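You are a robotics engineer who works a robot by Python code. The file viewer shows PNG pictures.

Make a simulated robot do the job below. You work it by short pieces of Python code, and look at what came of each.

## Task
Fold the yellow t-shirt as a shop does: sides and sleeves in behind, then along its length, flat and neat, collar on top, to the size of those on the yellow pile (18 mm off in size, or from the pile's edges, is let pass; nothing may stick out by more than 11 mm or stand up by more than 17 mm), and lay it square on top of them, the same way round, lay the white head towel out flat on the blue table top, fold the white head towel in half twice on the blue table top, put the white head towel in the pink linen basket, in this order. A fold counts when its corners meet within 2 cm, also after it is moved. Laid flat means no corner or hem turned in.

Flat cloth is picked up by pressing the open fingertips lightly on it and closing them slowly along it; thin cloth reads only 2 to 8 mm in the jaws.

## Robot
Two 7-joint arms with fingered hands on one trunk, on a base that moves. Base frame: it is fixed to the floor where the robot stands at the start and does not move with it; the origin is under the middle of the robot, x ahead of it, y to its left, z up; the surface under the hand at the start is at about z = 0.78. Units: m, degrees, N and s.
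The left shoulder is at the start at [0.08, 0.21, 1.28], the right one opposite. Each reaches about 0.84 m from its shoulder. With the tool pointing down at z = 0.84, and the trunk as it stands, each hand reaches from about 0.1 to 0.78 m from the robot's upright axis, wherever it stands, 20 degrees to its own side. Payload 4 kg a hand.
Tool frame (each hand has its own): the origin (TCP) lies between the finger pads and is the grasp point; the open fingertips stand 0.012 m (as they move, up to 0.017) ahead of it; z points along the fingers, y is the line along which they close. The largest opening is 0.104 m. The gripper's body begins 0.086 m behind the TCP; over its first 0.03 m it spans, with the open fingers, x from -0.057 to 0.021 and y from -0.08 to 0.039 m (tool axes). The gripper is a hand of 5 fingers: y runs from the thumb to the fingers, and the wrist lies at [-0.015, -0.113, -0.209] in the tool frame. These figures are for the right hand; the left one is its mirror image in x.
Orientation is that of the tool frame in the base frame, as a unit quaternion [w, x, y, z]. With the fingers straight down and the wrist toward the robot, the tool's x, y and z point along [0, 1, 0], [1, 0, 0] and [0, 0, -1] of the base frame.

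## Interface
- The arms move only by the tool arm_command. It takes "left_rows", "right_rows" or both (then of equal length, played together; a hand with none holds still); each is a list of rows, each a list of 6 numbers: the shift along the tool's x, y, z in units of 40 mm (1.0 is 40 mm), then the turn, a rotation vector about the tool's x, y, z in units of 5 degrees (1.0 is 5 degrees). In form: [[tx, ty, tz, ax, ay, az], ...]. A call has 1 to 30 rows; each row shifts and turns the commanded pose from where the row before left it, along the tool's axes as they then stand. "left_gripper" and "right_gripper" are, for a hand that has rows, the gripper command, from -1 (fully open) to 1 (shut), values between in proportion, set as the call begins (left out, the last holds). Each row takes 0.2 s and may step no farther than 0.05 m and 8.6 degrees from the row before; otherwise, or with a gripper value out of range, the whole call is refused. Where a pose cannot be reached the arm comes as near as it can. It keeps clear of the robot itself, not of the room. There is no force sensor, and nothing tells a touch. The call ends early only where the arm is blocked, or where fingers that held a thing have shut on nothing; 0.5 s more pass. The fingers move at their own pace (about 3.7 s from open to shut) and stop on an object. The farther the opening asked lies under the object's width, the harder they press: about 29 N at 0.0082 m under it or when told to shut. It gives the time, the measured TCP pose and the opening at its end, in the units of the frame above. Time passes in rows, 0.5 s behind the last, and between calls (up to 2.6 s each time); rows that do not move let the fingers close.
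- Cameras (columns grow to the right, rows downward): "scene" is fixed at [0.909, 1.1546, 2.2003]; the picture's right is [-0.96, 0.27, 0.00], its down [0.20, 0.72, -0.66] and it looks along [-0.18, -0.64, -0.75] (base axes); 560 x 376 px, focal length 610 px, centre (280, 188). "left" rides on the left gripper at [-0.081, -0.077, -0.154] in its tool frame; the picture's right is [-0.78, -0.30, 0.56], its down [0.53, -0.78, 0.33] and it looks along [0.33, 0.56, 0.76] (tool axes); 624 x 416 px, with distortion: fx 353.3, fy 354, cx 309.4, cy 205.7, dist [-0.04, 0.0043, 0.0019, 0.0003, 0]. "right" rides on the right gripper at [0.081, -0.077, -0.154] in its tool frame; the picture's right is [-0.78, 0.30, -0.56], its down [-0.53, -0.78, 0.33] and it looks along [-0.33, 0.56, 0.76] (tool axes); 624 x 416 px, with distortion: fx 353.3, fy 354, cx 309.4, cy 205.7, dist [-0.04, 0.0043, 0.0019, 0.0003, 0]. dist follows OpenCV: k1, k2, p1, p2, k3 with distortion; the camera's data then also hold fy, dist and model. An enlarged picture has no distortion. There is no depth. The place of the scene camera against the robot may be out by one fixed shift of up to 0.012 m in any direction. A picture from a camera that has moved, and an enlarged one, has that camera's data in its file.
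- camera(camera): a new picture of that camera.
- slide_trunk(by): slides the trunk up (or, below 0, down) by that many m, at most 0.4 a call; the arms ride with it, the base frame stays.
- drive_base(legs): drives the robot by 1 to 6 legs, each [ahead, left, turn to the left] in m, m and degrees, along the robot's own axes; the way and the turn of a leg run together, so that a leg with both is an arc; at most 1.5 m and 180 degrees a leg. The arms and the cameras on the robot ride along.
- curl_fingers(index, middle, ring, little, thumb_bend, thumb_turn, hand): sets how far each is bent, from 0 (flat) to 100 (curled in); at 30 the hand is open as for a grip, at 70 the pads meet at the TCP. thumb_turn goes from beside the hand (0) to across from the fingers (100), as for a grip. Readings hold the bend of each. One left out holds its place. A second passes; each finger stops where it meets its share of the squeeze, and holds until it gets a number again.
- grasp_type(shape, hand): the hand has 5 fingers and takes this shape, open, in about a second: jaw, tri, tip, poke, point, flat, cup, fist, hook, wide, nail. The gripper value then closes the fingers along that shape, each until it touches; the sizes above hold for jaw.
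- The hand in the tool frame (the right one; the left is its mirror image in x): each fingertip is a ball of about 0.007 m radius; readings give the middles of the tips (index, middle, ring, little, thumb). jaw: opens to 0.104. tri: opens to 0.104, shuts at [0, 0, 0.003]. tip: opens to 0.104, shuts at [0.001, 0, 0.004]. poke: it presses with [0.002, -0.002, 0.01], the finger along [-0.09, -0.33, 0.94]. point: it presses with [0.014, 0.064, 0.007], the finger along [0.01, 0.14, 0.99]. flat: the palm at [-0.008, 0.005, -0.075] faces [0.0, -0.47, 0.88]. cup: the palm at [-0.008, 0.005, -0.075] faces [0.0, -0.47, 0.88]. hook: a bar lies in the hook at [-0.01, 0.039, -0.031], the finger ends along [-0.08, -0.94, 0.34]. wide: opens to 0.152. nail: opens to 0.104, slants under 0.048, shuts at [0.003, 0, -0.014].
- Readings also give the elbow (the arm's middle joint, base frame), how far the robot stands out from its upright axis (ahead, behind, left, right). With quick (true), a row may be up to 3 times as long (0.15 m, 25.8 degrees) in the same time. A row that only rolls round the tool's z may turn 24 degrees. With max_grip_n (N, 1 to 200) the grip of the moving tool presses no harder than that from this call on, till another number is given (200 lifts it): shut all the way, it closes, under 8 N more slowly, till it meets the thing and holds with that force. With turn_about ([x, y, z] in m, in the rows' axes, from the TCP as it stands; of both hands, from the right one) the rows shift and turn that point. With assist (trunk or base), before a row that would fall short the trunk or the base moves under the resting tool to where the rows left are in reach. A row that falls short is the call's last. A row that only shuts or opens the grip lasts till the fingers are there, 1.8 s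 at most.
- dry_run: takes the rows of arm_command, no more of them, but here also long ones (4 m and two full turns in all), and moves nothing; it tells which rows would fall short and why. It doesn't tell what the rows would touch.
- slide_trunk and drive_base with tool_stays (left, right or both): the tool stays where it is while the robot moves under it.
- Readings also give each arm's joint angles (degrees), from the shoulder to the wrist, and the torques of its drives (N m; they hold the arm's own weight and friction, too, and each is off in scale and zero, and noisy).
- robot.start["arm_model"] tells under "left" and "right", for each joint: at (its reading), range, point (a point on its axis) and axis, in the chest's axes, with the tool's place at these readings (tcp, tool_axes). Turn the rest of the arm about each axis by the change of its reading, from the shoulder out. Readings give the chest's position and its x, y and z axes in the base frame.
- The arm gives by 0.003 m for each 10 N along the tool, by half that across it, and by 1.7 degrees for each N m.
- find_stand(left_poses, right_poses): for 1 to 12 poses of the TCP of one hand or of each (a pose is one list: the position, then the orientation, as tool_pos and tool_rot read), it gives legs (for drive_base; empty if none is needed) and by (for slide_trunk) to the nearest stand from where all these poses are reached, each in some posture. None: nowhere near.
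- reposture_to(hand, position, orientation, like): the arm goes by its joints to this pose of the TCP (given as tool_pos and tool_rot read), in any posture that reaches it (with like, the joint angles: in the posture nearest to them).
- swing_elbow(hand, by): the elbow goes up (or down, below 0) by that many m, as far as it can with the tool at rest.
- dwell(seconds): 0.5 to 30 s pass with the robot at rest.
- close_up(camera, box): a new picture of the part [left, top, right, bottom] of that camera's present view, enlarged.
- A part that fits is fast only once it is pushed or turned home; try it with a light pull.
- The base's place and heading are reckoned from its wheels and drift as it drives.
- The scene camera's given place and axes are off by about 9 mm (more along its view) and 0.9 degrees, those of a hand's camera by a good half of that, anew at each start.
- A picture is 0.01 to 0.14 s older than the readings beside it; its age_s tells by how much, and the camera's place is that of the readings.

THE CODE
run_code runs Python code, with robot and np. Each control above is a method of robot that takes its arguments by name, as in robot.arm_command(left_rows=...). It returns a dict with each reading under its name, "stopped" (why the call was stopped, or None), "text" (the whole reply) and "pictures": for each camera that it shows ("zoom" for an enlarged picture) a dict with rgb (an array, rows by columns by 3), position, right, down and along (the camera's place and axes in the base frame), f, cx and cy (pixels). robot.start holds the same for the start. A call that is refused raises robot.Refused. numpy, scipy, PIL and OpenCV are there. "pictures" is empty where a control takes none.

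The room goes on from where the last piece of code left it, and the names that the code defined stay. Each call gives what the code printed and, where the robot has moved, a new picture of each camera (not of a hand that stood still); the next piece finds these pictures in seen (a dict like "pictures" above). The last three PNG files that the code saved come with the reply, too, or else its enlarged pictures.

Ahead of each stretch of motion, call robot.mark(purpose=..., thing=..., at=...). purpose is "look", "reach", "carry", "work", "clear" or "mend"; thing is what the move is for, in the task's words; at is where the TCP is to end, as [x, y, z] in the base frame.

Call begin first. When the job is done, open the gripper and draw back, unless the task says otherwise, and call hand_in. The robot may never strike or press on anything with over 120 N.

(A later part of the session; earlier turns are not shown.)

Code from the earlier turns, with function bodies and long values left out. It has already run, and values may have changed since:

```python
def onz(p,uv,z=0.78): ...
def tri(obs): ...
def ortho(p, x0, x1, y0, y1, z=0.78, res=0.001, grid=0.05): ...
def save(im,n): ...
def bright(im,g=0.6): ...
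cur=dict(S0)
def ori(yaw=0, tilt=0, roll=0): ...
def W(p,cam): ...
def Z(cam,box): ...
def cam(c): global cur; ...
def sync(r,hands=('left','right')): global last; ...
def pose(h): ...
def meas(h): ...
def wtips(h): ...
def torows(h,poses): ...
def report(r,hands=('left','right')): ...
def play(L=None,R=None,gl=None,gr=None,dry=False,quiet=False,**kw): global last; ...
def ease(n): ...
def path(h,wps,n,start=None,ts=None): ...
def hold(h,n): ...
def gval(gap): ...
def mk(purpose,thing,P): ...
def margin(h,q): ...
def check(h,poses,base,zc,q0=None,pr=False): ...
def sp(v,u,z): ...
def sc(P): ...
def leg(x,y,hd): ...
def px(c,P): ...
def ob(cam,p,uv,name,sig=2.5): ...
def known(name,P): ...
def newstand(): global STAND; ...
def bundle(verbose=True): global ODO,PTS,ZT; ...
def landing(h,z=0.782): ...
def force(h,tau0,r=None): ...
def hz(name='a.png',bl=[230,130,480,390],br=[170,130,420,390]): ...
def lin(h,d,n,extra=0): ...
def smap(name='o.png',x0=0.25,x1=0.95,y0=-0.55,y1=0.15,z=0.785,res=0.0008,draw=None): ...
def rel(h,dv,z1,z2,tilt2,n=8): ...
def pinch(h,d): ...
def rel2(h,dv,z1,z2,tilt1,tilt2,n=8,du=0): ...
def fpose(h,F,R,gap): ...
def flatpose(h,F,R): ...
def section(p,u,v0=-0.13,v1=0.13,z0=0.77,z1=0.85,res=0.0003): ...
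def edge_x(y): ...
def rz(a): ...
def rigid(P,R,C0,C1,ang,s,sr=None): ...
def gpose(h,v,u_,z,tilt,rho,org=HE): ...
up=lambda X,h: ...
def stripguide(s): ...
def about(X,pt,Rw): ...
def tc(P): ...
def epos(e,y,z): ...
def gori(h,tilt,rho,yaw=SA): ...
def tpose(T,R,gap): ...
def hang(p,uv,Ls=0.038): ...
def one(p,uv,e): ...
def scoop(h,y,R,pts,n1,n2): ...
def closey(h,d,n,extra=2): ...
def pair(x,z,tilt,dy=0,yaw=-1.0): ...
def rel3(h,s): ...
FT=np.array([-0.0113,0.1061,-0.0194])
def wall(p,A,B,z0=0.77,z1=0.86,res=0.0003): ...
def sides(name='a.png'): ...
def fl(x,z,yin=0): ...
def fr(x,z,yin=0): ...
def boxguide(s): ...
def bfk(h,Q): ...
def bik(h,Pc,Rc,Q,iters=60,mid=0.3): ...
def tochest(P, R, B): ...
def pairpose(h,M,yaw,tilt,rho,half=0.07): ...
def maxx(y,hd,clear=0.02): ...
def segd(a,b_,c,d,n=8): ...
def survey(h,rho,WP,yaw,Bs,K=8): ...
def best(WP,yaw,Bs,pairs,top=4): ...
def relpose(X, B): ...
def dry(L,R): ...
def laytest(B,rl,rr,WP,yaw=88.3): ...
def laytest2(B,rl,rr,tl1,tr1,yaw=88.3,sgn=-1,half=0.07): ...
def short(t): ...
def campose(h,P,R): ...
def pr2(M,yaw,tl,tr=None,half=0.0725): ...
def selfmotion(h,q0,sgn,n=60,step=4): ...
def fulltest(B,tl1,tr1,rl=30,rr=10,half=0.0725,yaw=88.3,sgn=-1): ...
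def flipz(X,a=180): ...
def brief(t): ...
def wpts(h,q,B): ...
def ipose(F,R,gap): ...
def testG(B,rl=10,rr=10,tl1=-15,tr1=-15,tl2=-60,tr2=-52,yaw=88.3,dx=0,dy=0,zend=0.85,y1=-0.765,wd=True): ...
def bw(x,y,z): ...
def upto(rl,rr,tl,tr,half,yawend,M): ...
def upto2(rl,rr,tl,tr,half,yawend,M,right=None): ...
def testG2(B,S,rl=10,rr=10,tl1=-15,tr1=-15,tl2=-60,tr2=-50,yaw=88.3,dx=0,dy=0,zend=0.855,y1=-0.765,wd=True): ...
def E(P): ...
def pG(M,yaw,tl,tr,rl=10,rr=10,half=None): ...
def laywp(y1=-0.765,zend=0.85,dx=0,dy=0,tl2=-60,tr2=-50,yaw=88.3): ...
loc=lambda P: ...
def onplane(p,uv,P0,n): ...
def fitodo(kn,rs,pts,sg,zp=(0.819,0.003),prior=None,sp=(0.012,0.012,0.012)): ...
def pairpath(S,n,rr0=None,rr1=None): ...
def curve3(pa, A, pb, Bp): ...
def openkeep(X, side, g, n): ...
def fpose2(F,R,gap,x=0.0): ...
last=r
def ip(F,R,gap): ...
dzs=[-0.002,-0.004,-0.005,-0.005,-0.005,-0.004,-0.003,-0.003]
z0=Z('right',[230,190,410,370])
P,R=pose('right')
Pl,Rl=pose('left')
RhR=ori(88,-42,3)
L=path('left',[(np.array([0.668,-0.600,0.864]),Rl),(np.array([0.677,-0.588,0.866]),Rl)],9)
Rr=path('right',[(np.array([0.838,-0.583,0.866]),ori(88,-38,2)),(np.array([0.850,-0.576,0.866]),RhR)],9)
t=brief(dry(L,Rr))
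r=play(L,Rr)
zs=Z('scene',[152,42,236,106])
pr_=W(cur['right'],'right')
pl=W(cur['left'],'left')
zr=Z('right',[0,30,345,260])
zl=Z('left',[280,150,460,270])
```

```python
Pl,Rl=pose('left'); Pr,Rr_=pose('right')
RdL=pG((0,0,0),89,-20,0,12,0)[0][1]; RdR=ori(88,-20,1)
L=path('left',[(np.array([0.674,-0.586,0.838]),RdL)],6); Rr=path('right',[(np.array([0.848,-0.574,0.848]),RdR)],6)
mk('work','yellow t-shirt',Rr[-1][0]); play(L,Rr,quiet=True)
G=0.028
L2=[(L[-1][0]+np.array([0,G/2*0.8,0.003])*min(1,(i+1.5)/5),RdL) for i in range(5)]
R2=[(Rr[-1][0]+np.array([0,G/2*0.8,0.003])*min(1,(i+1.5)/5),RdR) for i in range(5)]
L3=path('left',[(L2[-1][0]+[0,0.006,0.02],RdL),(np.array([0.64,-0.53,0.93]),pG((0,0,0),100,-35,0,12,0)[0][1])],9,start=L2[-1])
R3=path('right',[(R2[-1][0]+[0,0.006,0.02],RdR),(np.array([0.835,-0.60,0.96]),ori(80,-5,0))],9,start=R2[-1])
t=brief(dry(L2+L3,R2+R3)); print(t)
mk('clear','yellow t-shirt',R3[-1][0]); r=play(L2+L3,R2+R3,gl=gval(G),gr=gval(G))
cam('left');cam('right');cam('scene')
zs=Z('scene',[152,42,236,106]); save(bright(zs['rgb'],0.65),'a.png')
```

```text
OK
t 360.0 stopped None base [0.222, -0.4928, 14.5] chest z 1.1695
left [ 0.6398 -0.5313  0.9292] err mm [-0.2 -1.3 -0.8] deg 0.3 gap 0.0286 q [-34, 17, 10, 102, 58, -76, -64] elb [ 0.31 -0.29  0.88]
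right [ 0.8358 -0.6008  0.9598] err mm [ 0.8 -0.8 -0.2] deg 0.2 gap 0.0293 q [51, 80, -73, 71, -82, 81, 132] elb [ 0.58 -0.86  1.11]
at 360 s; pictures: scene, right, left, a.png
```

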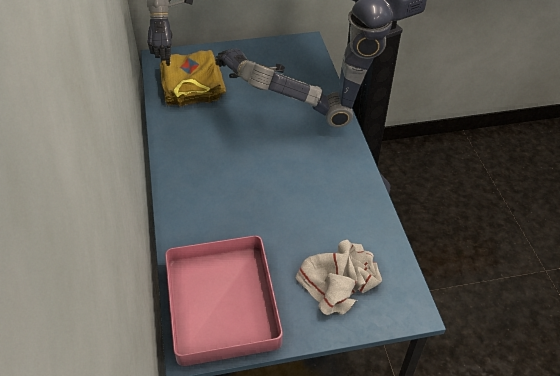

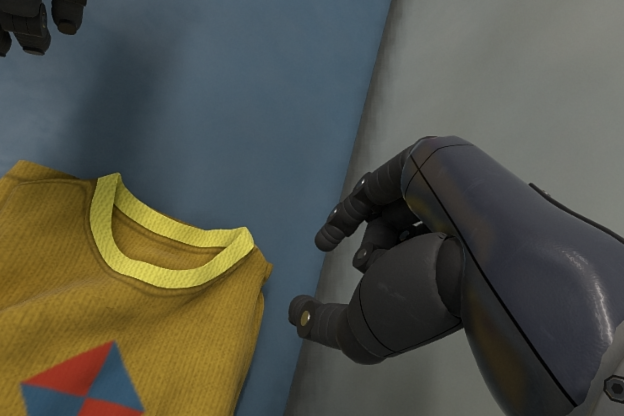

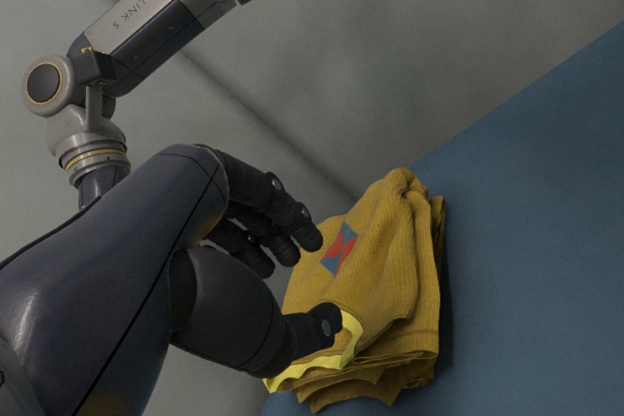

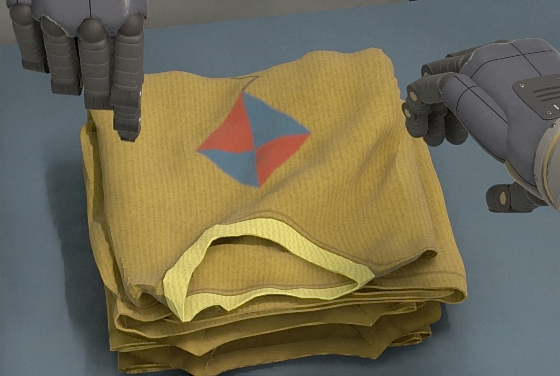

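```python
zl=Z('left',[235,150,505,416]); zr=Z('right',[0,140,300,416])
save(bright(zl['rgb'],0.6),'b.png'); save(bright(zr['rgb'],0.6),'c.png')
ims=[bright(ortho(p,0.63,0.90,-0.83,-0.52,z=0.84,res=0.0006,grid=0.05),0.7) for p in(zs,zr)]
save(np.hstack(ims),'a.png'); print(zl['position'],zr['position'])
```

```text
[ 0.50418253 -0.41370153  0.99800453] [ 0.74195655 -0.65029163  1.12019472]
at 360 s; pictures: b.png, c.png, a.png
```

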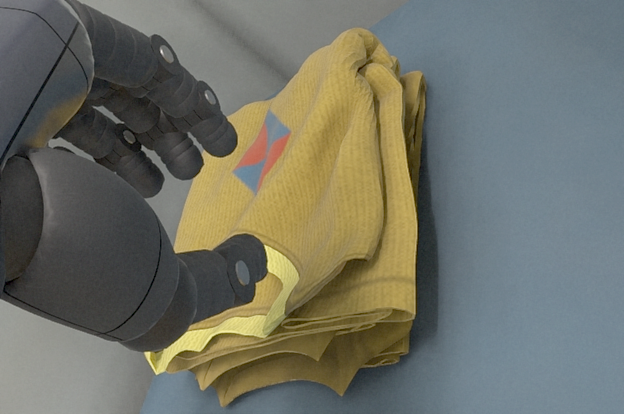

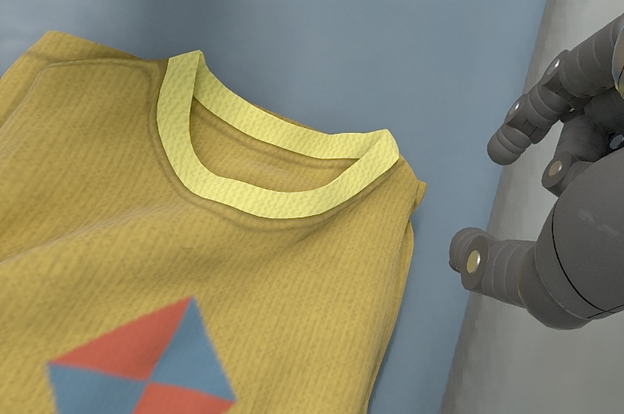

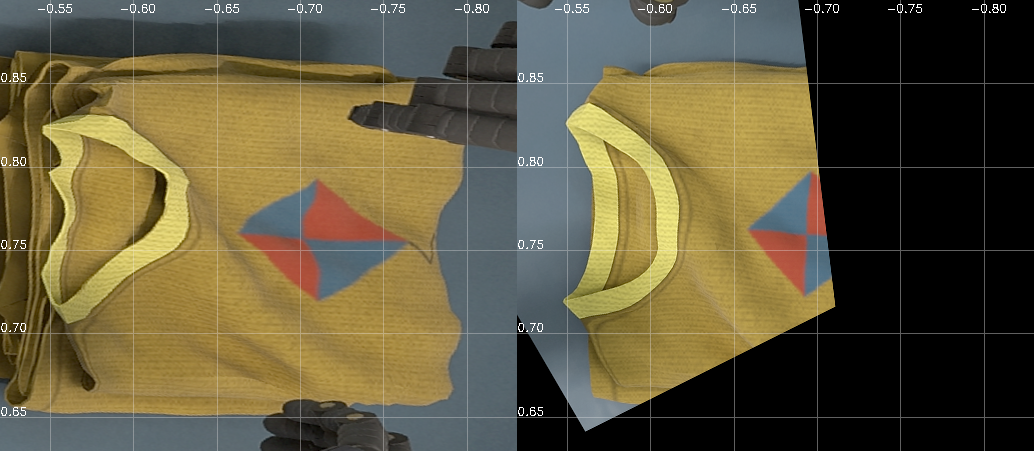

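```python
for nm,o in [('logo c',[(zs,(255,149)),(zr,(147,380))]),('logo collar',[(zs,(258,188)),(zr,(193,297)),(zl,(256,193))]),('logo near',[(zs,(309,133)),(zr,(47,363))]),('logo far',[(zs,(196,150)),(zr,(236,401))]),('logo fold',[(zs,(245,92)),(zl,(270,110))]),('tip R',[(zs,(183,321)),(zr,(386,129)),(zl,(157,373))]),('tip L',[(zs,(357,288)),(zr,(202,50))]),('shoulder L',[(zs,(436,254)),(zl,(367,259))]),('hem corner L',[(zs,(467,297)),(zl,(414,317)),(zr,(50,31))]),('fold corner L',[(zs,(378,49)),(zl,(368,30))]),('pile fold corner low',[(zl,(420,72)),(zl,(420,72.1))])][:-1]:
    X,e=tri(o); print(nm,X.round(4),np.round(e,4))
print('front band',curve3(zr,[(195,130),(215,175),(280,192),(330,178),(365,150)],zs,[(355,282),(330,268),(290,252),(255,237),(215,238),(195,262),(185,295)]))
for uv in[(414,260),(416,220),(408,150),(400,100)]: print('near edge',uv,[onz(zl,uv,z)[:2].round(3).tolist() for z in(0.815,0.825,0.835)])
print(FT)
```

```text
logo c [ 0.758  -0.6918  0.8478] [0.0008 0.0008]
logo collar [ 0.7617 -0.6594  0.8414] [0.001  0.0016 0.001 ]
logo near [ 0.7233 -0.6903  0.8547] [0.0005 0.0005]
logo far [ 0.7941 -0.6938  0.8523] [0.0008 0.0008]
logo fold [ 0.7557 -0.7385  0.8541] [0.0028 0.0028]
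tip R [ 0.8253 -0.5479  0.8367] [0.0018 0.0016 0.0018]
tip L [ 0.7198 -0.5478  0.8426] [0.0009 0.0009]
shoulder L [ 0.6647 -0.5794  0.831 ] [0.0022 0.0022]
hem corner L [ 0.6528 -0.5571  0.8117] [0.0031 0.0024 0.002 ]
fold corner L [ 0.6653 -0.7757  0.8451] [0.0033 0.0033]
front band [(array([ 0.7337, -0.5854,  0.8338]), 0.0001), (array([ 0.7505, -0.6032,  0.833 ]), 0.0002), (array([ 0.7808, -0.6043,  0.8496]), 0.0001), (array([ 0.8005, -0.5913,  0.8566]), 0.0), (array([ 0.814 , -0.5701,  0.8541]), 0.0)]
near edge (414, 260) [[0.648, -0.581], [0.64, -0.572], [0.633, -0.563]]
near edge (416, 220) [[0.647, -0.605], [0.639, -0.594], [0.631, -0.584]]
near edge (408, 150) [[0.652, -0.659], [0.644, -0.645], [0.636, -0.632]]
near edge (400, 100) [[0.659, -0.711], [0.65, -0.695], [0.642, -0.678]]
[-0.0113  0.1061 -0.0194]
at 360 s; pictures: none, as the robot has not moved
```

```python
RsL2=ori(-2,10,0); GS=0.085
def mp(F,R,gap): return (np.array(F)-R.apply([0.011,gap/2+0.007,0.004]),R)   # left hand, by the middle fingertip
P,R=pose('left')
A=path('left',[(np.array([0.60,-0.545,0.905]),ori(-45,22,-6)),mp((0.622,-0.583,0.850),RsL2,GS),mp((0.626,-0.585,0.812),RsL2,GS)],16)
Bp=path('left',[mp((0.645,-0.585,0.812),RsL2,GS),mp((0.656,-0.585,0.819),RsL2,GS),mp((0.664,-0.585,0.827),RsL2,GS)],7,start=A[-1])
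C=path('left',[mp((0.632,-0.587,0.826),RsL2,GS)],4,start=Bp[-1])
t=brief(dry(A+Bp+C,hold('right',27))); print(t)
if t=='OK':
    mk('reach','yellow t-shirt',A[-1][0]); r=play(A,None,gl=gval(GS)); print(wtips('left').round(4))
    cam('left');cam('right');cam('scene')
    zl=Z('left',[200,60,560,300]); save(bright(zl['rgb'],0.6),'a.png')
```

```text
OK
t 363.6 stopped None base [0.222, -0.4928, 14.5] chest z 1.1695
left [ 0.5768 -0.5959  0.8066] err mm [ 0.6 -1.6 -0.7] deg 0.2 gap 0.085 q [-69, 18, -9, 91, -38, -83, 57] elb [ 0.29 -0.32  0.88]
[[ 0.6259 -0.603   0.8112]
 [ 0.6257 -0.5876  0.811 ]
 [ 0.627  -0.5698  0.815 ]
 [ 0.624  -0.5546  0.8312]
 [ 0.5289 -0.5936  0.795 ]]
at 364 s; pictures: scene, left, a.png
```

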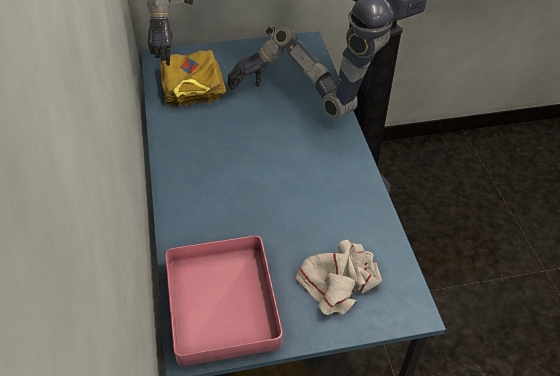

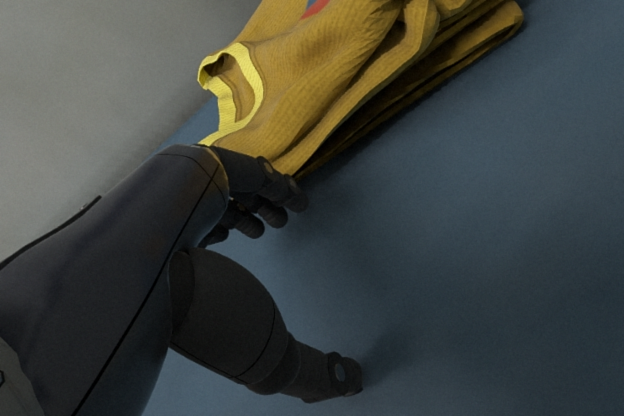

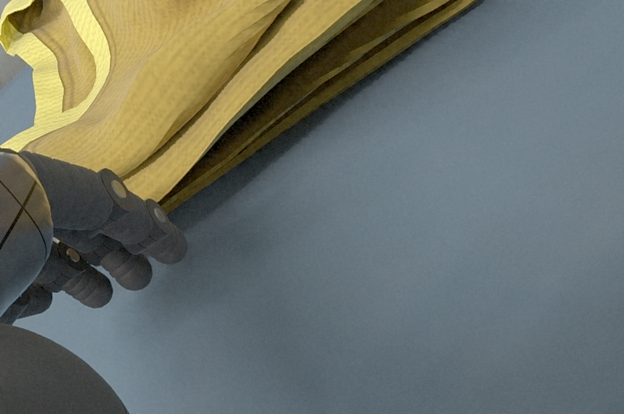

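```python
mk('work','yellow t-shirt',Bp[-1][0])
C=path('left',[mp((0.640,-0.600,0.826),RsL2,GS),mp((0.632,-0.665,0.820),RsL2,GS)],7,start=Bp[-1])
r=play(Bp+C,None)
cam('left');cam('right');cam('scene')
zs=Z('scene',[152,42,236,106]); save(bright(zs['rgb'],0.65),'a.png')
zr=Z('right',[0,130,300,416]); ims=[bright(ortho(p,0.63,0.90,-0.83,-0.52,z=0.825,res=0.0006,grid=0.05),0.7) for p in(zs,zr)]
save(np.hstack(ims),'b.png')
```

```text
t 367.0 stopped None base [0.222, -0.4928, 14.5] chest z 1.1693
left [ 0.5819 -0.6756  0.8149] err mm [-0.3 -1.3 -0.4] deg 0.3 gap 0.085 q [-75, 31, -8, 74, -38, -84, 63] elb [ 0.32 -0.39  0.9 ]
at 367 s; pictures: scene, left, a.png, b.png
```

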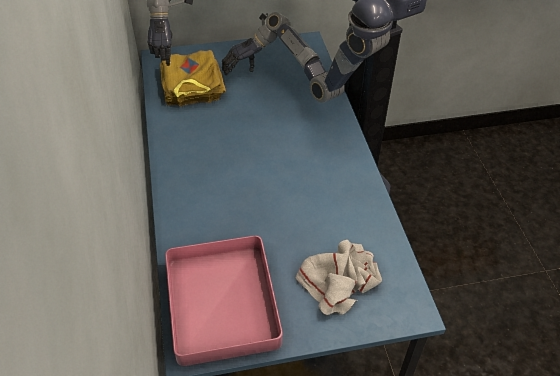

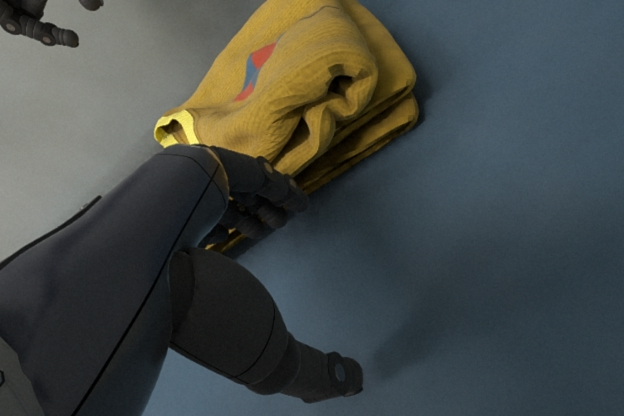

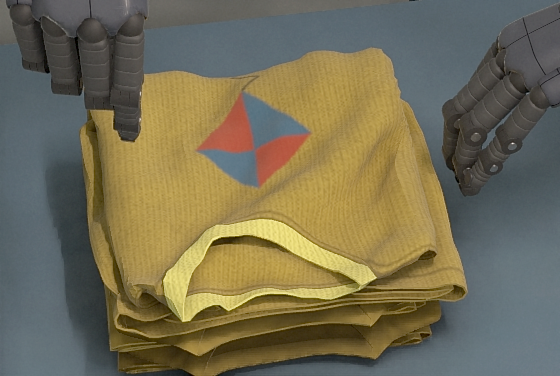

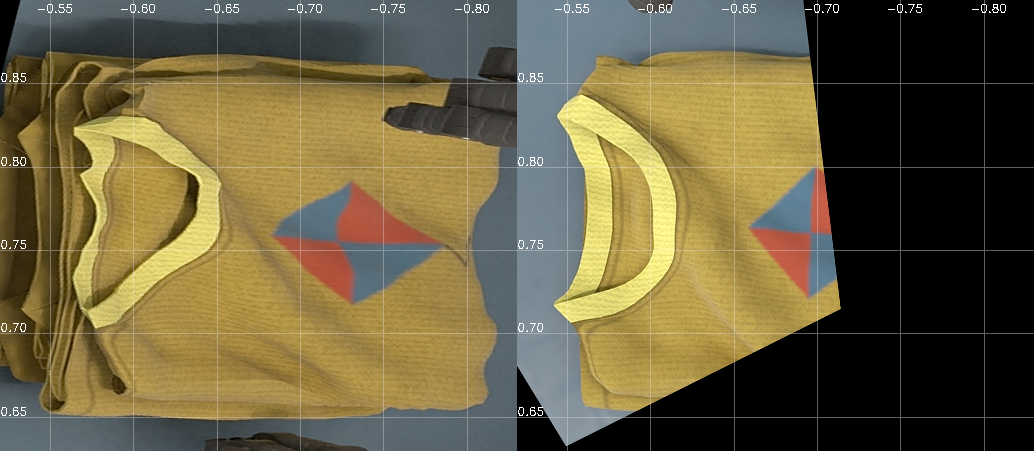

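```python
zl=Z('left',[140,0,440,260]); save(bright(zl['rgb'],0.55),'a.png'); print(zl['position'])
im=wall(zl,np.array([0.66,-0.56,0]),np.array([0.66,-0.82,0]),z0=0.775,z1=0.88,res=0.0003); save(bright(im,0.6),'b.png')
```

```text
[ 0.47821359 -0.75349086  0.95578621]
at 367 s; pictures: a.png, b.png
```

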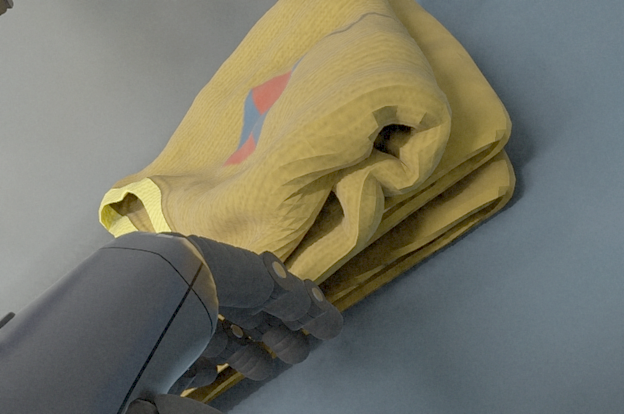

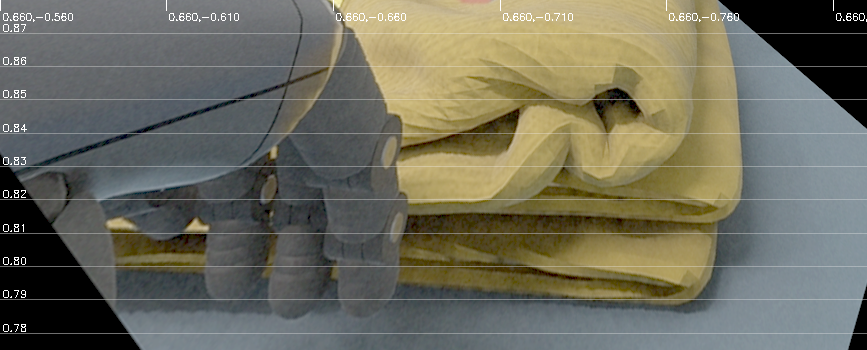

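```python
for nm,uvs,zz in[('packet end',[(450,120),(440,85),(415,40),(392,5)],(0.835,0.85)),('pile end',[(510,135),(490,90),(450,35),(425,3)],(0.81,0.815))]:
    for uv in uvs: print(nm,uv,[onz(zl,uv,z)[:2].round(3).tolist() for z in zz])
pl=W(cur['left'],'left')
# skyline: height of the top silhouette if it lay at x=0.70 / 0.76 / 0.84
for uv in[(160,160),(190,120),(215,70),(250,25),(275,2)]: print('sky',uv,[onplane(zl,uv,np.array([x,0,0]),np.array([1,0,0]))[1:].round(3).tolist() for x in(0.76,0.80,0.84)])
print('loop top',tri([(zl,(420,70)),(zs,(380,52))]),'hole',onplane(zl,(393,137),np.array([0.665,0,0]),np.array([1,0,0])).round(3))
zq=Z('left',[270,0,430,110]); save(bright(zq['rgb'],0.55),'a.png')
zs2=Z('scene',[200,45,235,100]); save(bright(zs2['rgb'],0.6),'b.png')
```

```text
packet end (450, 120) [[0.665, -0.765], [0.642, -0.763]]
packet end (440, 85) [[0.69, -0.77], [0.663, -0.768]]
packet end (415, 40) [[0.735, -0.775], [0.703, -0.773]]
packet end (392, 5) [[0.782, -0.779], [0.745, -0.776]]
pile end (510, 135) [[0.668, -0.781], [0.662, -0.78]]
pile end (490, 90) [[0.702, -0.788], [0.695, -0.786]]
pile end (450, 35) [[0.765, -0.794], [0.756, -0.792]]
pile end (425, 3) [[0.815, -0.797], [0.803, -0.796]]
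sky (160, 160) [[-0.641, 0.867], [-0.625, 0.854], [-0.609, 0.842]]
sky (190, 120) [[-0.668, 0.871], [-0.656, 0.859], [-0.644, 0.847]]
sky (215, 70) [[-0.695, 0.879], [-0.686, 0.868], [-0.678, 0.857]]
sky (250, 25) [[-0.721, 0.882], [-0.716, 0.871], [-0.712, 0.861]]
sky (275, 2) [[-0.736, 0.881], [-0.734, 0.871], [-0.731, 0.86]]
loop top (array([ 0.66545479, -0.76461198,  0.85640113]), [0.001984203450878149, 0.001984203450877876]) hole [ 0.665 -0.745  0.845]
at 367 s; pictures: a.png, b.png
```

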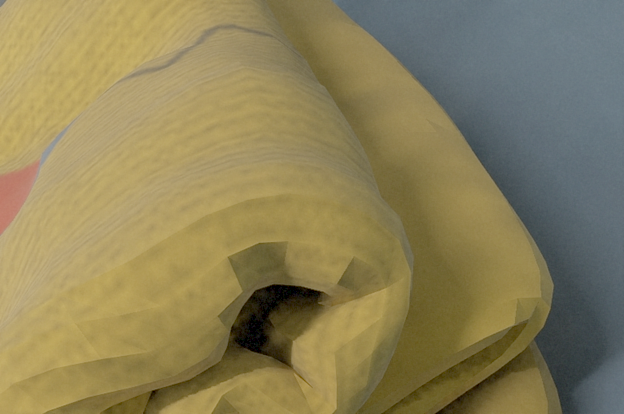

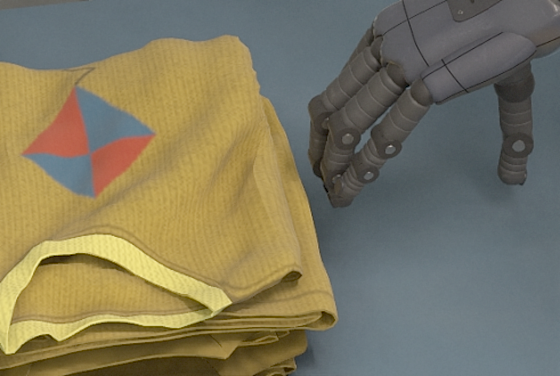

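```python
RgT=ori(-20,50,-4); GG2=0.055
A=path('left',[tpose((0.575,-0.665,0.822),ori(-10,28,-2),0.07),tpose((0.628,-0.664,0.834),RgT,GG2)],10)
Bp=path('left',[tpose((0.650,-0.662,0.8335),RgT,GG2),tpose((0.668,-0.662,0.8305),RgT,GG2),tpose((0.692,-0.662,0.832),RgT,GG2)],9,start=A[-1])
print(min((P+R.apply([0,0.045,0.004]))[2] for P,R in A),[ (P+R.apply([0,0.045,0.004])).round(3) for P,R in A[::2]])
t=brief(dry(A+Bp,hold('right',19))); print(t)
if t=='OK':
    mk('reach','yellow t-shirt',A[-1][0]); r=play(A,None,gl=gval(GG2)); print(wtips('left').round(4))
    cam('left');cam('right');cam('scene')
    zl=Z('left',[230,150,560,370]); save(bright(zl['rgb'],0.6),'a.png')
    im=wall(zl,np.array([0.657,-0.55,0]),np.array([0.657,-0.80,0]),z0=0.775,z1=0.88,res=0.0003); save(im,'b.png'); print(zl['position'])
```

```text
0.8247559868089893 [array([ 0.63 , -0.676,  0.825]), array([ 0.64 , -0.677,  0.844]), array([ 0.653, -0.679,  0.864]), array([ 0.665, -0.681,  0.881]), array([ 0.674, -0.682,  0.892])]
OK
t 369.4 stopped None base [0.222, -0.4928, 14.5] chest z 1.1693
left [ 0.6473 -0.6721  0.8622] err mm [ 0.6 -1.5 -0.2] deg 0.1 gap 0.0551 q [-61, 13, -16, 80, -78, -39, 84] elb [ 0.28 -0.3   0.87]
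[[ 0.668  -0.6867  0.8873]
 [ 0.6751 -0.6709  0.8853]
 [ 0.6805 -0.6539  0.8866]
 [ 0.6777 -0.6362  0.8955]
 [ 0.6276 -0.6656  0.8334]]
[ 0.46126558 -0.67966222  0.90866412]
at 369 s; pictures: scene, left, a.png, b.png
```

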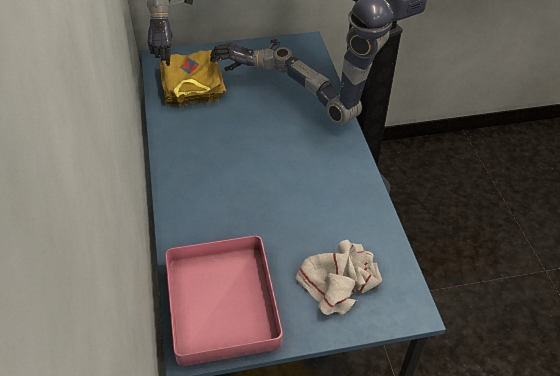

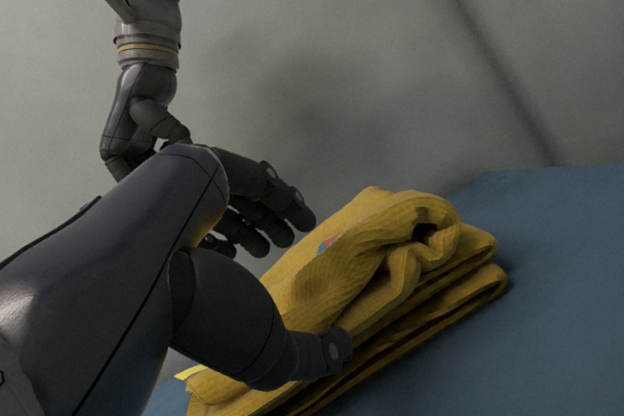

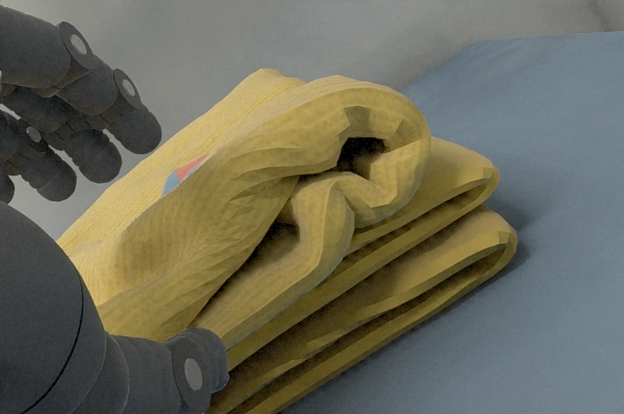

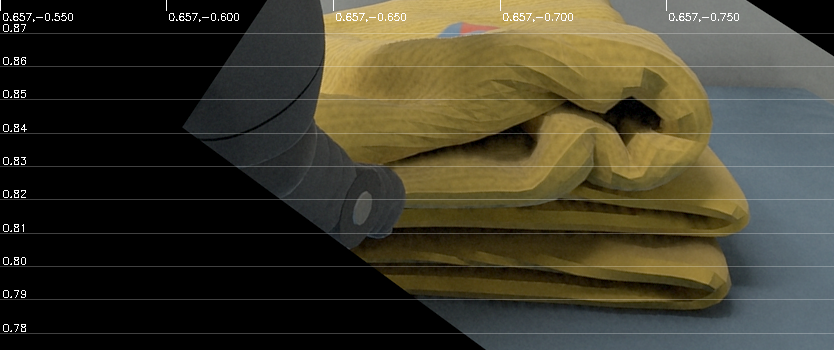

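```python
Bp=path('left',[tpose((0.648,-0.678,0.8335),RgT,GG2),tpose((0.664,-0.680,0.830),RgT,GG2),tpose((0.690,-0.680,0.8315),RgT,GG2)],10)
tauL0=list(last['left_joint torques'])
mk('work','yellow t-shirt',Bp[-1][0]); r=play(Bp,None); print(wtips('left')[4].round(4),force('left',tauL0).round(1))
cam('left');cam('right');cam('scene')
zl=Z('left',[230,150,560,400]); save(bright(zl['rgb'],0.6),'a.png')
zs=Z('scene',[152,42,236,106]); save(bright(zs['rgb'],0.65),'b.png')
```

```text
t 371.7 stopped None base [0.222, -0.4928, 14.5] chest z 1.1693
left [ 0.7094 -0.6872  0.8598] err mm [ 0.7 -0.5 -0.1] deg 0.3 gap 0.0553 q [-57, 22, -15, 69, -79, -33, 87] elb [ 0.32 -0.33  0.88]
[ 0.6898 -0.6799  0.8305] [-3.9  3.9  0.1]
at 372 s; pictures: scene, left, a.png, b.png
```

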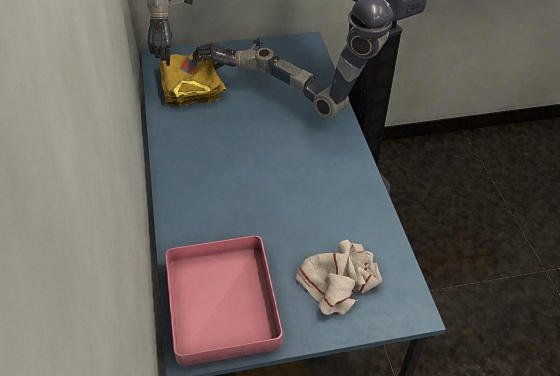

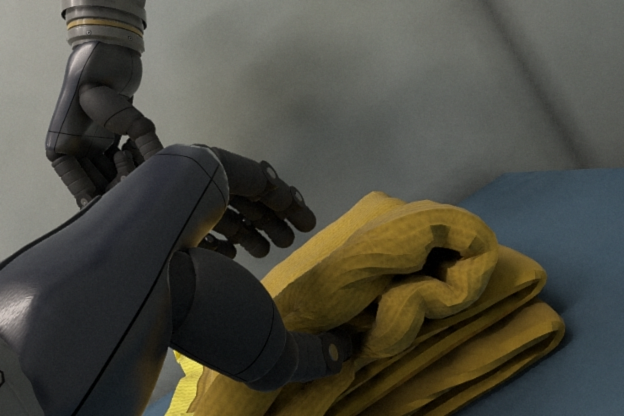

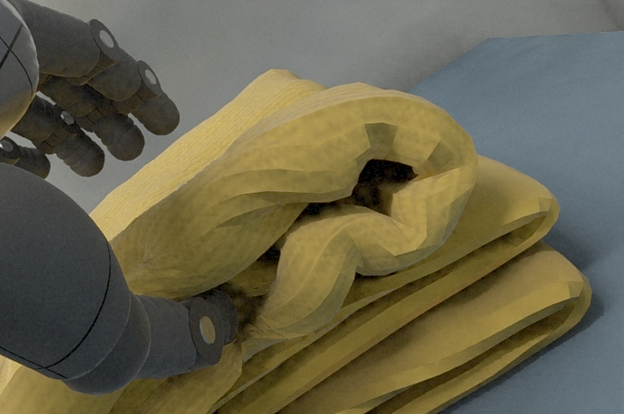

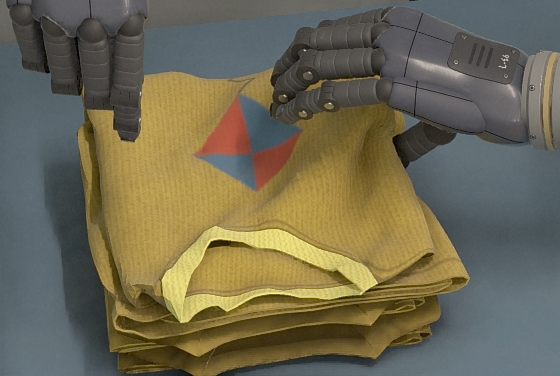

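```python
L=path('left',[tpose((0.690,-0.680,0.841),RgT,GG2),tpose((0.672,-0.680,0.844),RgT,GG2),tpose((0.640,-0.672,0.842),RgT,GG2),tpose((0.625,-0.625,0.838),RgT,GG2)],12)
mk('clear','yellow t-shirt',L[-1][0]); r=play(L,None)
cam('left');cam('right');cam('scene')
zl=Z('left',[230,130,600,400]); save(bright(zl['rgb'],0.6),'a.png')
zs=Z('scene',[152,42,236,106]); save(bright(zs['rgb'],0.65),'b.png')
zr=Z('right',[0,130,300,416]); ims=[bright(ortho(p,0.63,0.90,-0.83,-0.52,z=0.83,res=0.0006,grid=0.05),0.7) for p in(zs,zr)]
save(np.hstack(ims),'c.png')
```

```text
t 374.6 stopped None base [0.222, -0.4928, 14.5] chest z 1.1693
left [ 0.6441 -0.6332  0.866 ] err mm [ 0.4 -1.6 -0.4] deg 0.2 gap 0.0551 q [-57, 7, -15, 88, -77, -35, 81] elb [ 0.26 -0.27  0.87]
at 375 s; pictures: scene, left, a.png, b.png, c.png
```

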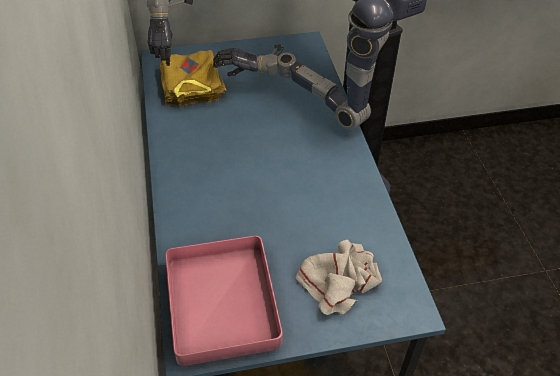

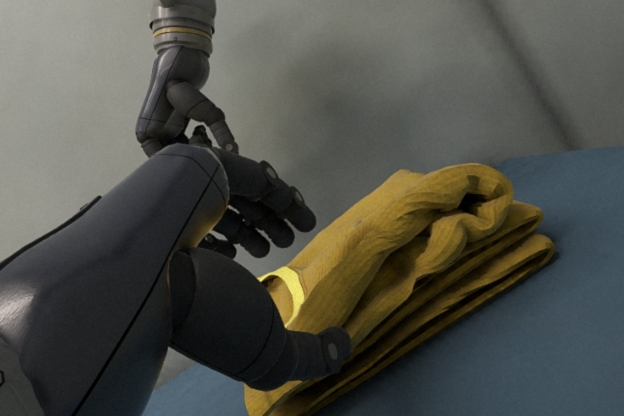

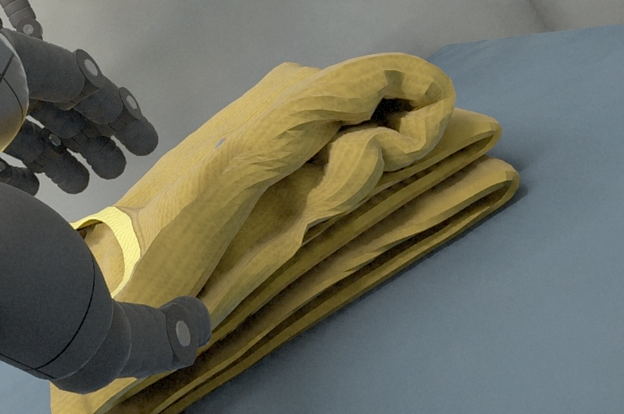

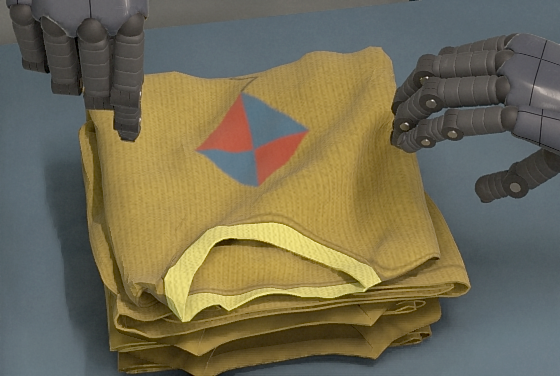

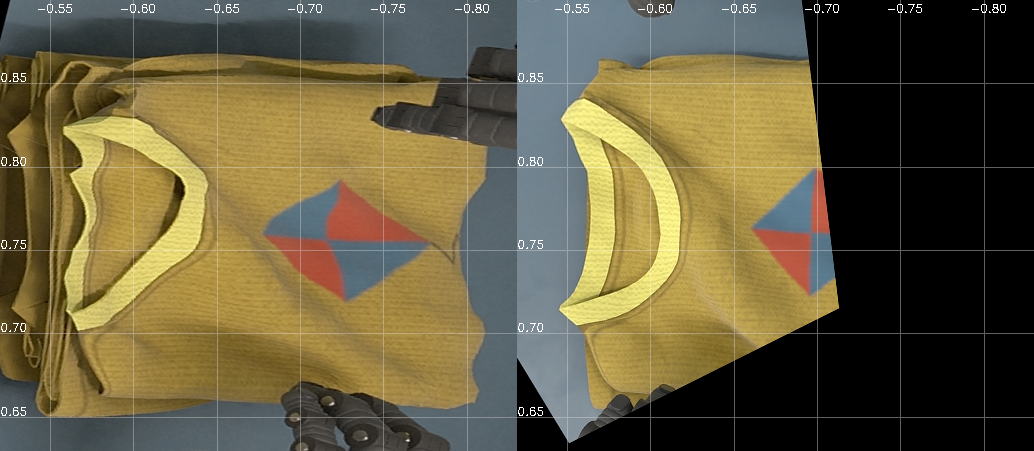

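```python
A=path('left',[tpose((0.628,-0.590,0.826),RgT,GG2),tpose((0.636,-0.575,0.8205),RgT,GG2)],5)
Bp=path('left',[tpose((0.650,-0.574,0.8205),RgT,GG2),tpose((0.668,-0.574,0.825),RgT,GG2),tpose((0.686,-0.574,0.8265),RgT,GG2)],9,start=A[-1])
t=brief(dry(A+Bp,hold('right',14))); print(t)
if t=='OK':
    mk('work','yellow t-shirt',Bp[-1][0]); r=play(A+Bp,None); print(wtips('left')[4].round(4))
    cam('left');cam('right');cam('scene')
    zl=Z('left',[230,150,600,416]); save(bright(zl['rgb'],0.6),'a.png')
    zs=Z('scene',[182,62,240,106]); save(bright(zs['rgb'],0.65),'b.png')
```

```text
OK
t 377.8 stopped None base [0.222, -0.4928, 14.5] chest z 1.1693
left [ 0.7049 -0.5819  0.8545] err mm [ 0.2 -1.2 -0.4] deg 0.1 gap 0.0551 q [-48, 7, -9, 86, -74, -19, 77] elb [ 0.26 -0.27  0.87]
[ 0.6859 -0.5752  0.8256]
at 378 s; pictures: scene, left, a.png, b.png
```

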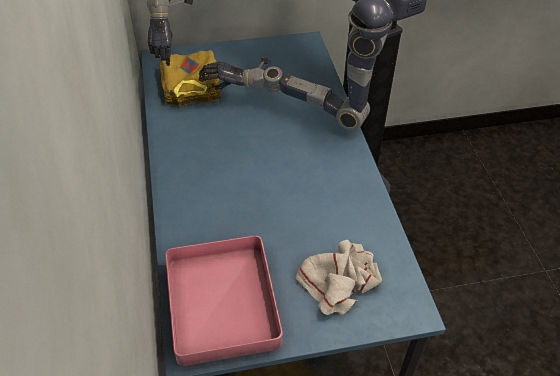

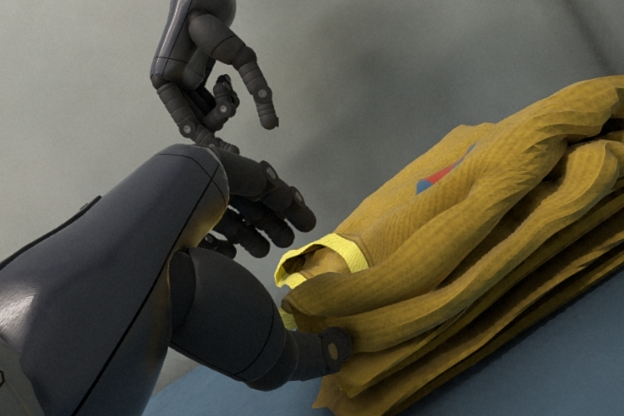

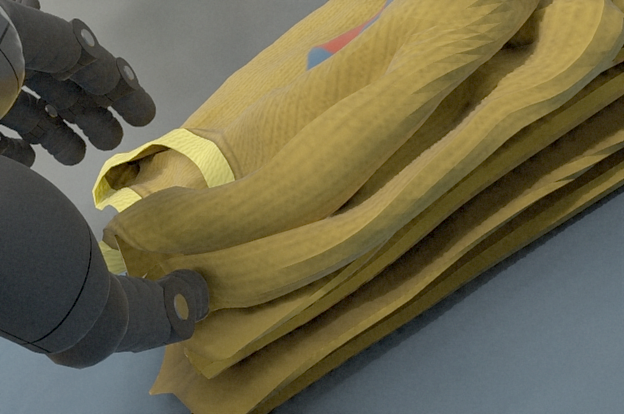

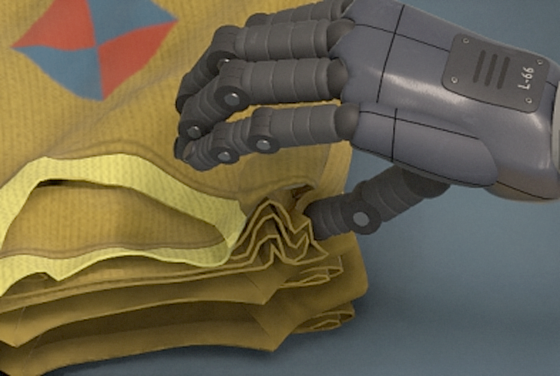

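```python
L=path('left',[tpose((0.655,-0.574,0.827),RgT,GG2),tpose((0.615,-0.58,0.850),ori(-25,42,-4),GG2),tpose((0.585,-0.60,0.885),ori(-35,25,-2),GG2)],10)
mk('clear','yellow t-shirt',L[-1][0]); r=play(L,None)
cam('left');cam('right');cam('scene')
zs=Z('scene',[152,42,236,106]); save(bright(zs['rgb'],0.65),'b.png')
zr=Z('right',[0,130,300,416]); ims=[bright(ortho(p,0.63,0.90,-0.83,-0.52,z=0.83,res=0.0006,grid=0.05),0.7) for p in(zs,zr)]
save(np.hstack(ims),'c.png')
```

```text
t 381.0 stopped None base [0.222, -0.4928, 14.5] chest z 1.1693
left [ 0.61   -0.6179  0.9015] err mm [ 0.4 -0.8 -0.8] deg 0.3 gap 0.0551 q [-50, 14, -14, 107, -10, -59, 15] elb [ 0.29 -0.3   0.87]
at 381 s; pictures: scene, left, b.png, c.png
```

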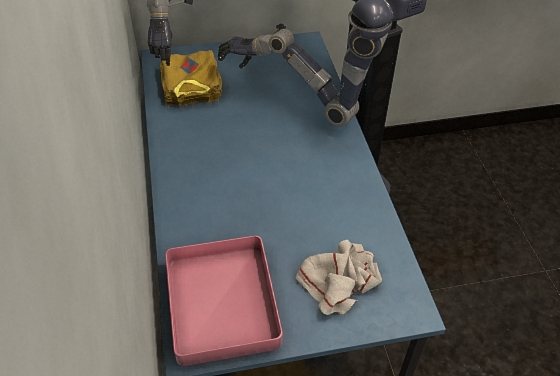

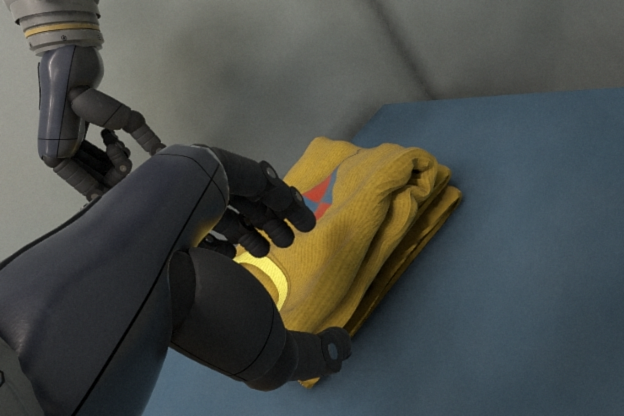

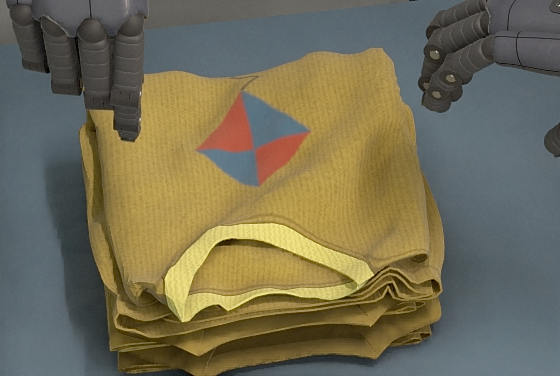

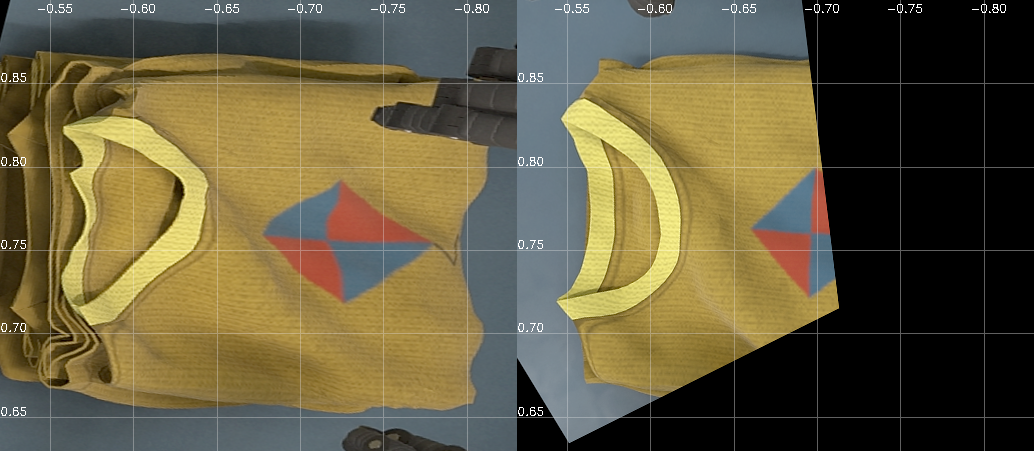

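```python
r=robot.grasp_type(shape='flat',hand='left'); last=r
print(r['left_fingertips'],r['left_bend']); FL=np.array(r['left_fingertips'])
def fl_(F,R): return (np.array(F)-R.apply(FL[1]),R)
for yaw,tilt in[(-80,8),(-60,8)]:
    R=ori(yaw,tilt,0); X=fl_((0.70,-0.765,0.835),R); print((X[0]+R.apply(FL)).round(3), 'wrist',(X[0]+R.apply([0.015,-0.113,-0.209])).round(3),'cam',(X[0]+R.apply([-0.081,-0.077,-0.154])).round(3))
```

```text
[[-0.0117, 0.0948, -0.0231], [0.0105, 0.1014, -0.0143], [0.0324, 0.0904, -0.0165], [0.0542, 0.0705, -0.0306], [-0.0454, 0.0542, -0.0451]] [1.0, 4.0, 6.0, 8.0, 73.0, 20.0]
[[ 0.677 -0.761  0.843]
 [ 0.7   -0.765  0.835]
 [ 0.72  -0.75   0.836]
 [ 0.737 -0.725  0.847]
 [ 0.636 -0.724  0.859]] wrist [ 0.663 -0.528  0.998] cam [ 0.576 -0.588  0.949]
[[ 0.677 -0.769  0.843]
 [ 0.7   -0.765  0.835]
 [ 0.713 -0.744  0.836]
 [ 0.721 -0.715  0.847]
 [ 0.626 -0.749  0.859]] wrist [ 0.584 -0.555  0.998] cam [ 0.523 -0.641  0.949]
at 382 s; pictures: scene, left
```

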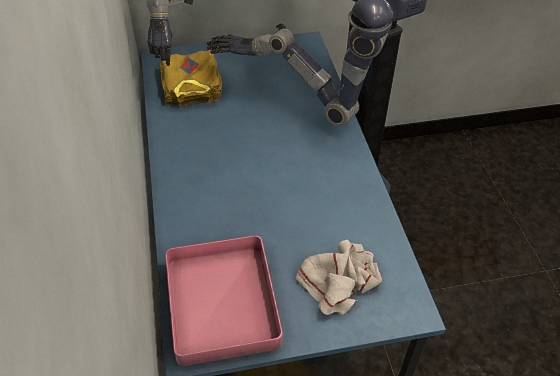

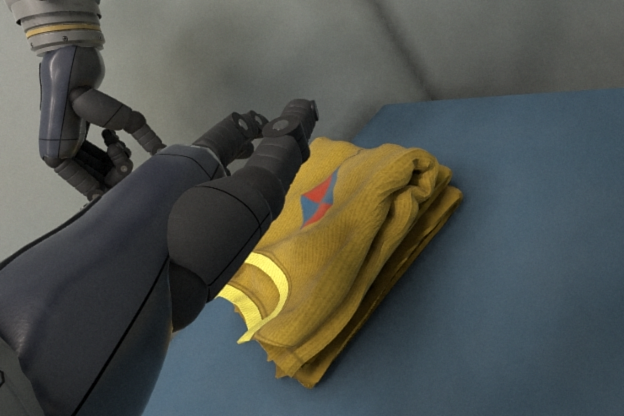

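```python
FLm=np.array([0.0113,0.1061,-0.0194])
def fl_(F,R): return (np.array(F)-R.apply(FLm),R)
Rf=ori(-85,-10,0)
A=path('left',[fl_((0.692,-0.735,0.915),ori(-70,2,0)),fl_((0.692,-0.752,0.882),Rf)],10)
Bp=path('left',[fl_((0.692,-0.754,0.850),Rf),fl_((0.692,-0.756,0.8345),Rf)],6,start=A[-1])
t=brief(dry(A+Bp,hold('right',16))); print(t)
if t=='OK':
    mk('work','yellow t-shirt',Bp[-1][0]); play(A,None,quiet=True); tauL0=list(last['left_joint torques']); r=play(Bp,None)
    print(wtips('left').round(4),force('left',tauL0).round(1),r['left_bend'])
    cam('left');cam('right');cam('scene')
    zs=Z('scene',[152,30,250,106]); save(bright(zs['rgb'],0.65),'b.png')
```

```text
OK
t 386.3 stopped None base [0.222, -0.4928, 14.5] chest z 1.1699
left [ 0.6722 -0.6504  0.8335] err mm [ 0.9 -0.8 -0.3] deg 0.3 gap 0.0 q [-44, 54, -14, 49, 31, -82, -44] elb [ 0.45 -0.38  0.98]
[[ 0.6687 -0.7498  0.8419]
 [ 0.6924 -0.7564  0.8357]
 [ 0.7133 -0.7466  0.8411]
 [ 0.7337 -0.7264  0.8559]
 [ 0.6362 -0.7177  0.8703]] [ 0.8 -0.4 -0.1] [0.0, 0.0, 0.0, 0.0, 32.0, 0.0]
at 386 s; pictures: scene, left, b.png
```

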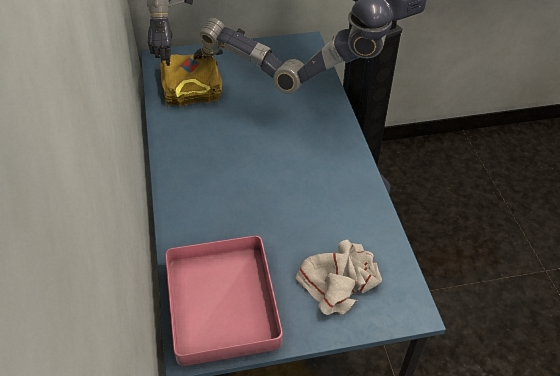

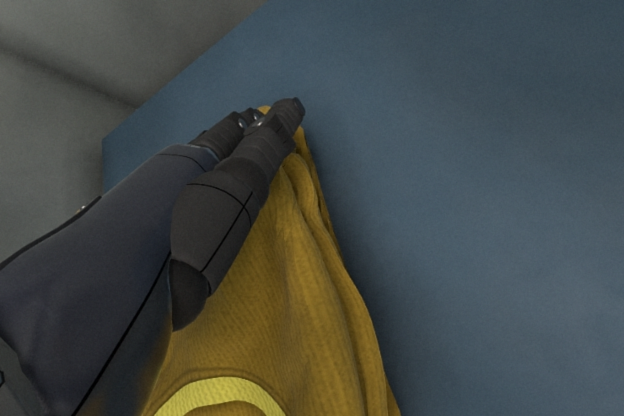

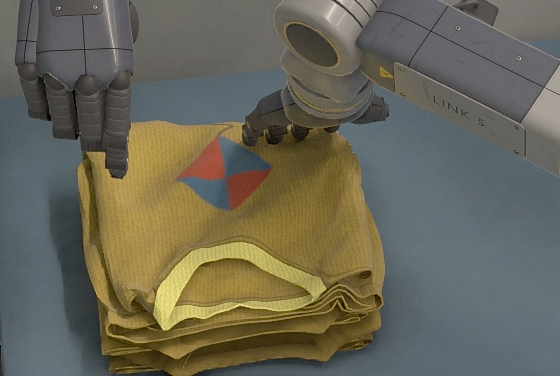

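```python
L=path('left',[fl_((0.692,-0.758,0.8295),Rf),fl_((0.693,-0.774,0.828),Rf)],7)
mk('work','yellow t-shirt',L[-1][0]); r=play(L,None); print(wtips('left')[:3].round(4),force('left',tauL0).round(1),r['left_bend'])
cam('scene'); s0=Z('scene',[152,30,250,106])
Rf2=ori(-70,-10,0)
L=path('left',[fl_((0.693,-0.774,0.86),Rf),fl_((0.72,-0.765,0.895),ori(-78,-10,0)),fl_((0.760,-0.762,0.888),Rf2)],8)
t=brief(dry(L,hold('right',8))); print(t)
r=play(L,None)
cam('left');cam('right');cam('scene')
zs=Z('scene',[152,30,250,106]); save(np.vstack([bright(s0['rgb'],0.65),bright(zs['rgb'],0.65)]),'b.png')
```

```text
t 388.2 stopped None base [0.222, -0.4928, 14.5] chest z 1.1699
left [ 0.6735 -0.6686  0.827 ] err mm [ 1.2 -1.  -0.3] deg 0.3 gap 0.0 q [-47, 56, -15, 44, 31, -79, -44] elb [ 0.45 -0.39  0.99]
[[ 0.67   -0.768   0.8354]
 [ 0.6937 -0.7746  0.8292]
 [ 0.7151 -0.7653  0.8337]] [ 0.5 -0.5 -0.6] [0.0, 0.0, 0.0, 0.0, 32.0, 0.0]
OK
t 391.0 stopped None base [0.222, -0.4928, 14.5] chest z 1.1699
left [ 0.7133 -0.6651  0.8878] err mm [ 0.8 -0.5  0.5] deg 0.3 gap 0.0 q [-46, 64, -14, 42, 26, -81, -29] elb [ 0.47 -0.4   1.02]
at 391 s; pictures: scene, left, b.png
```

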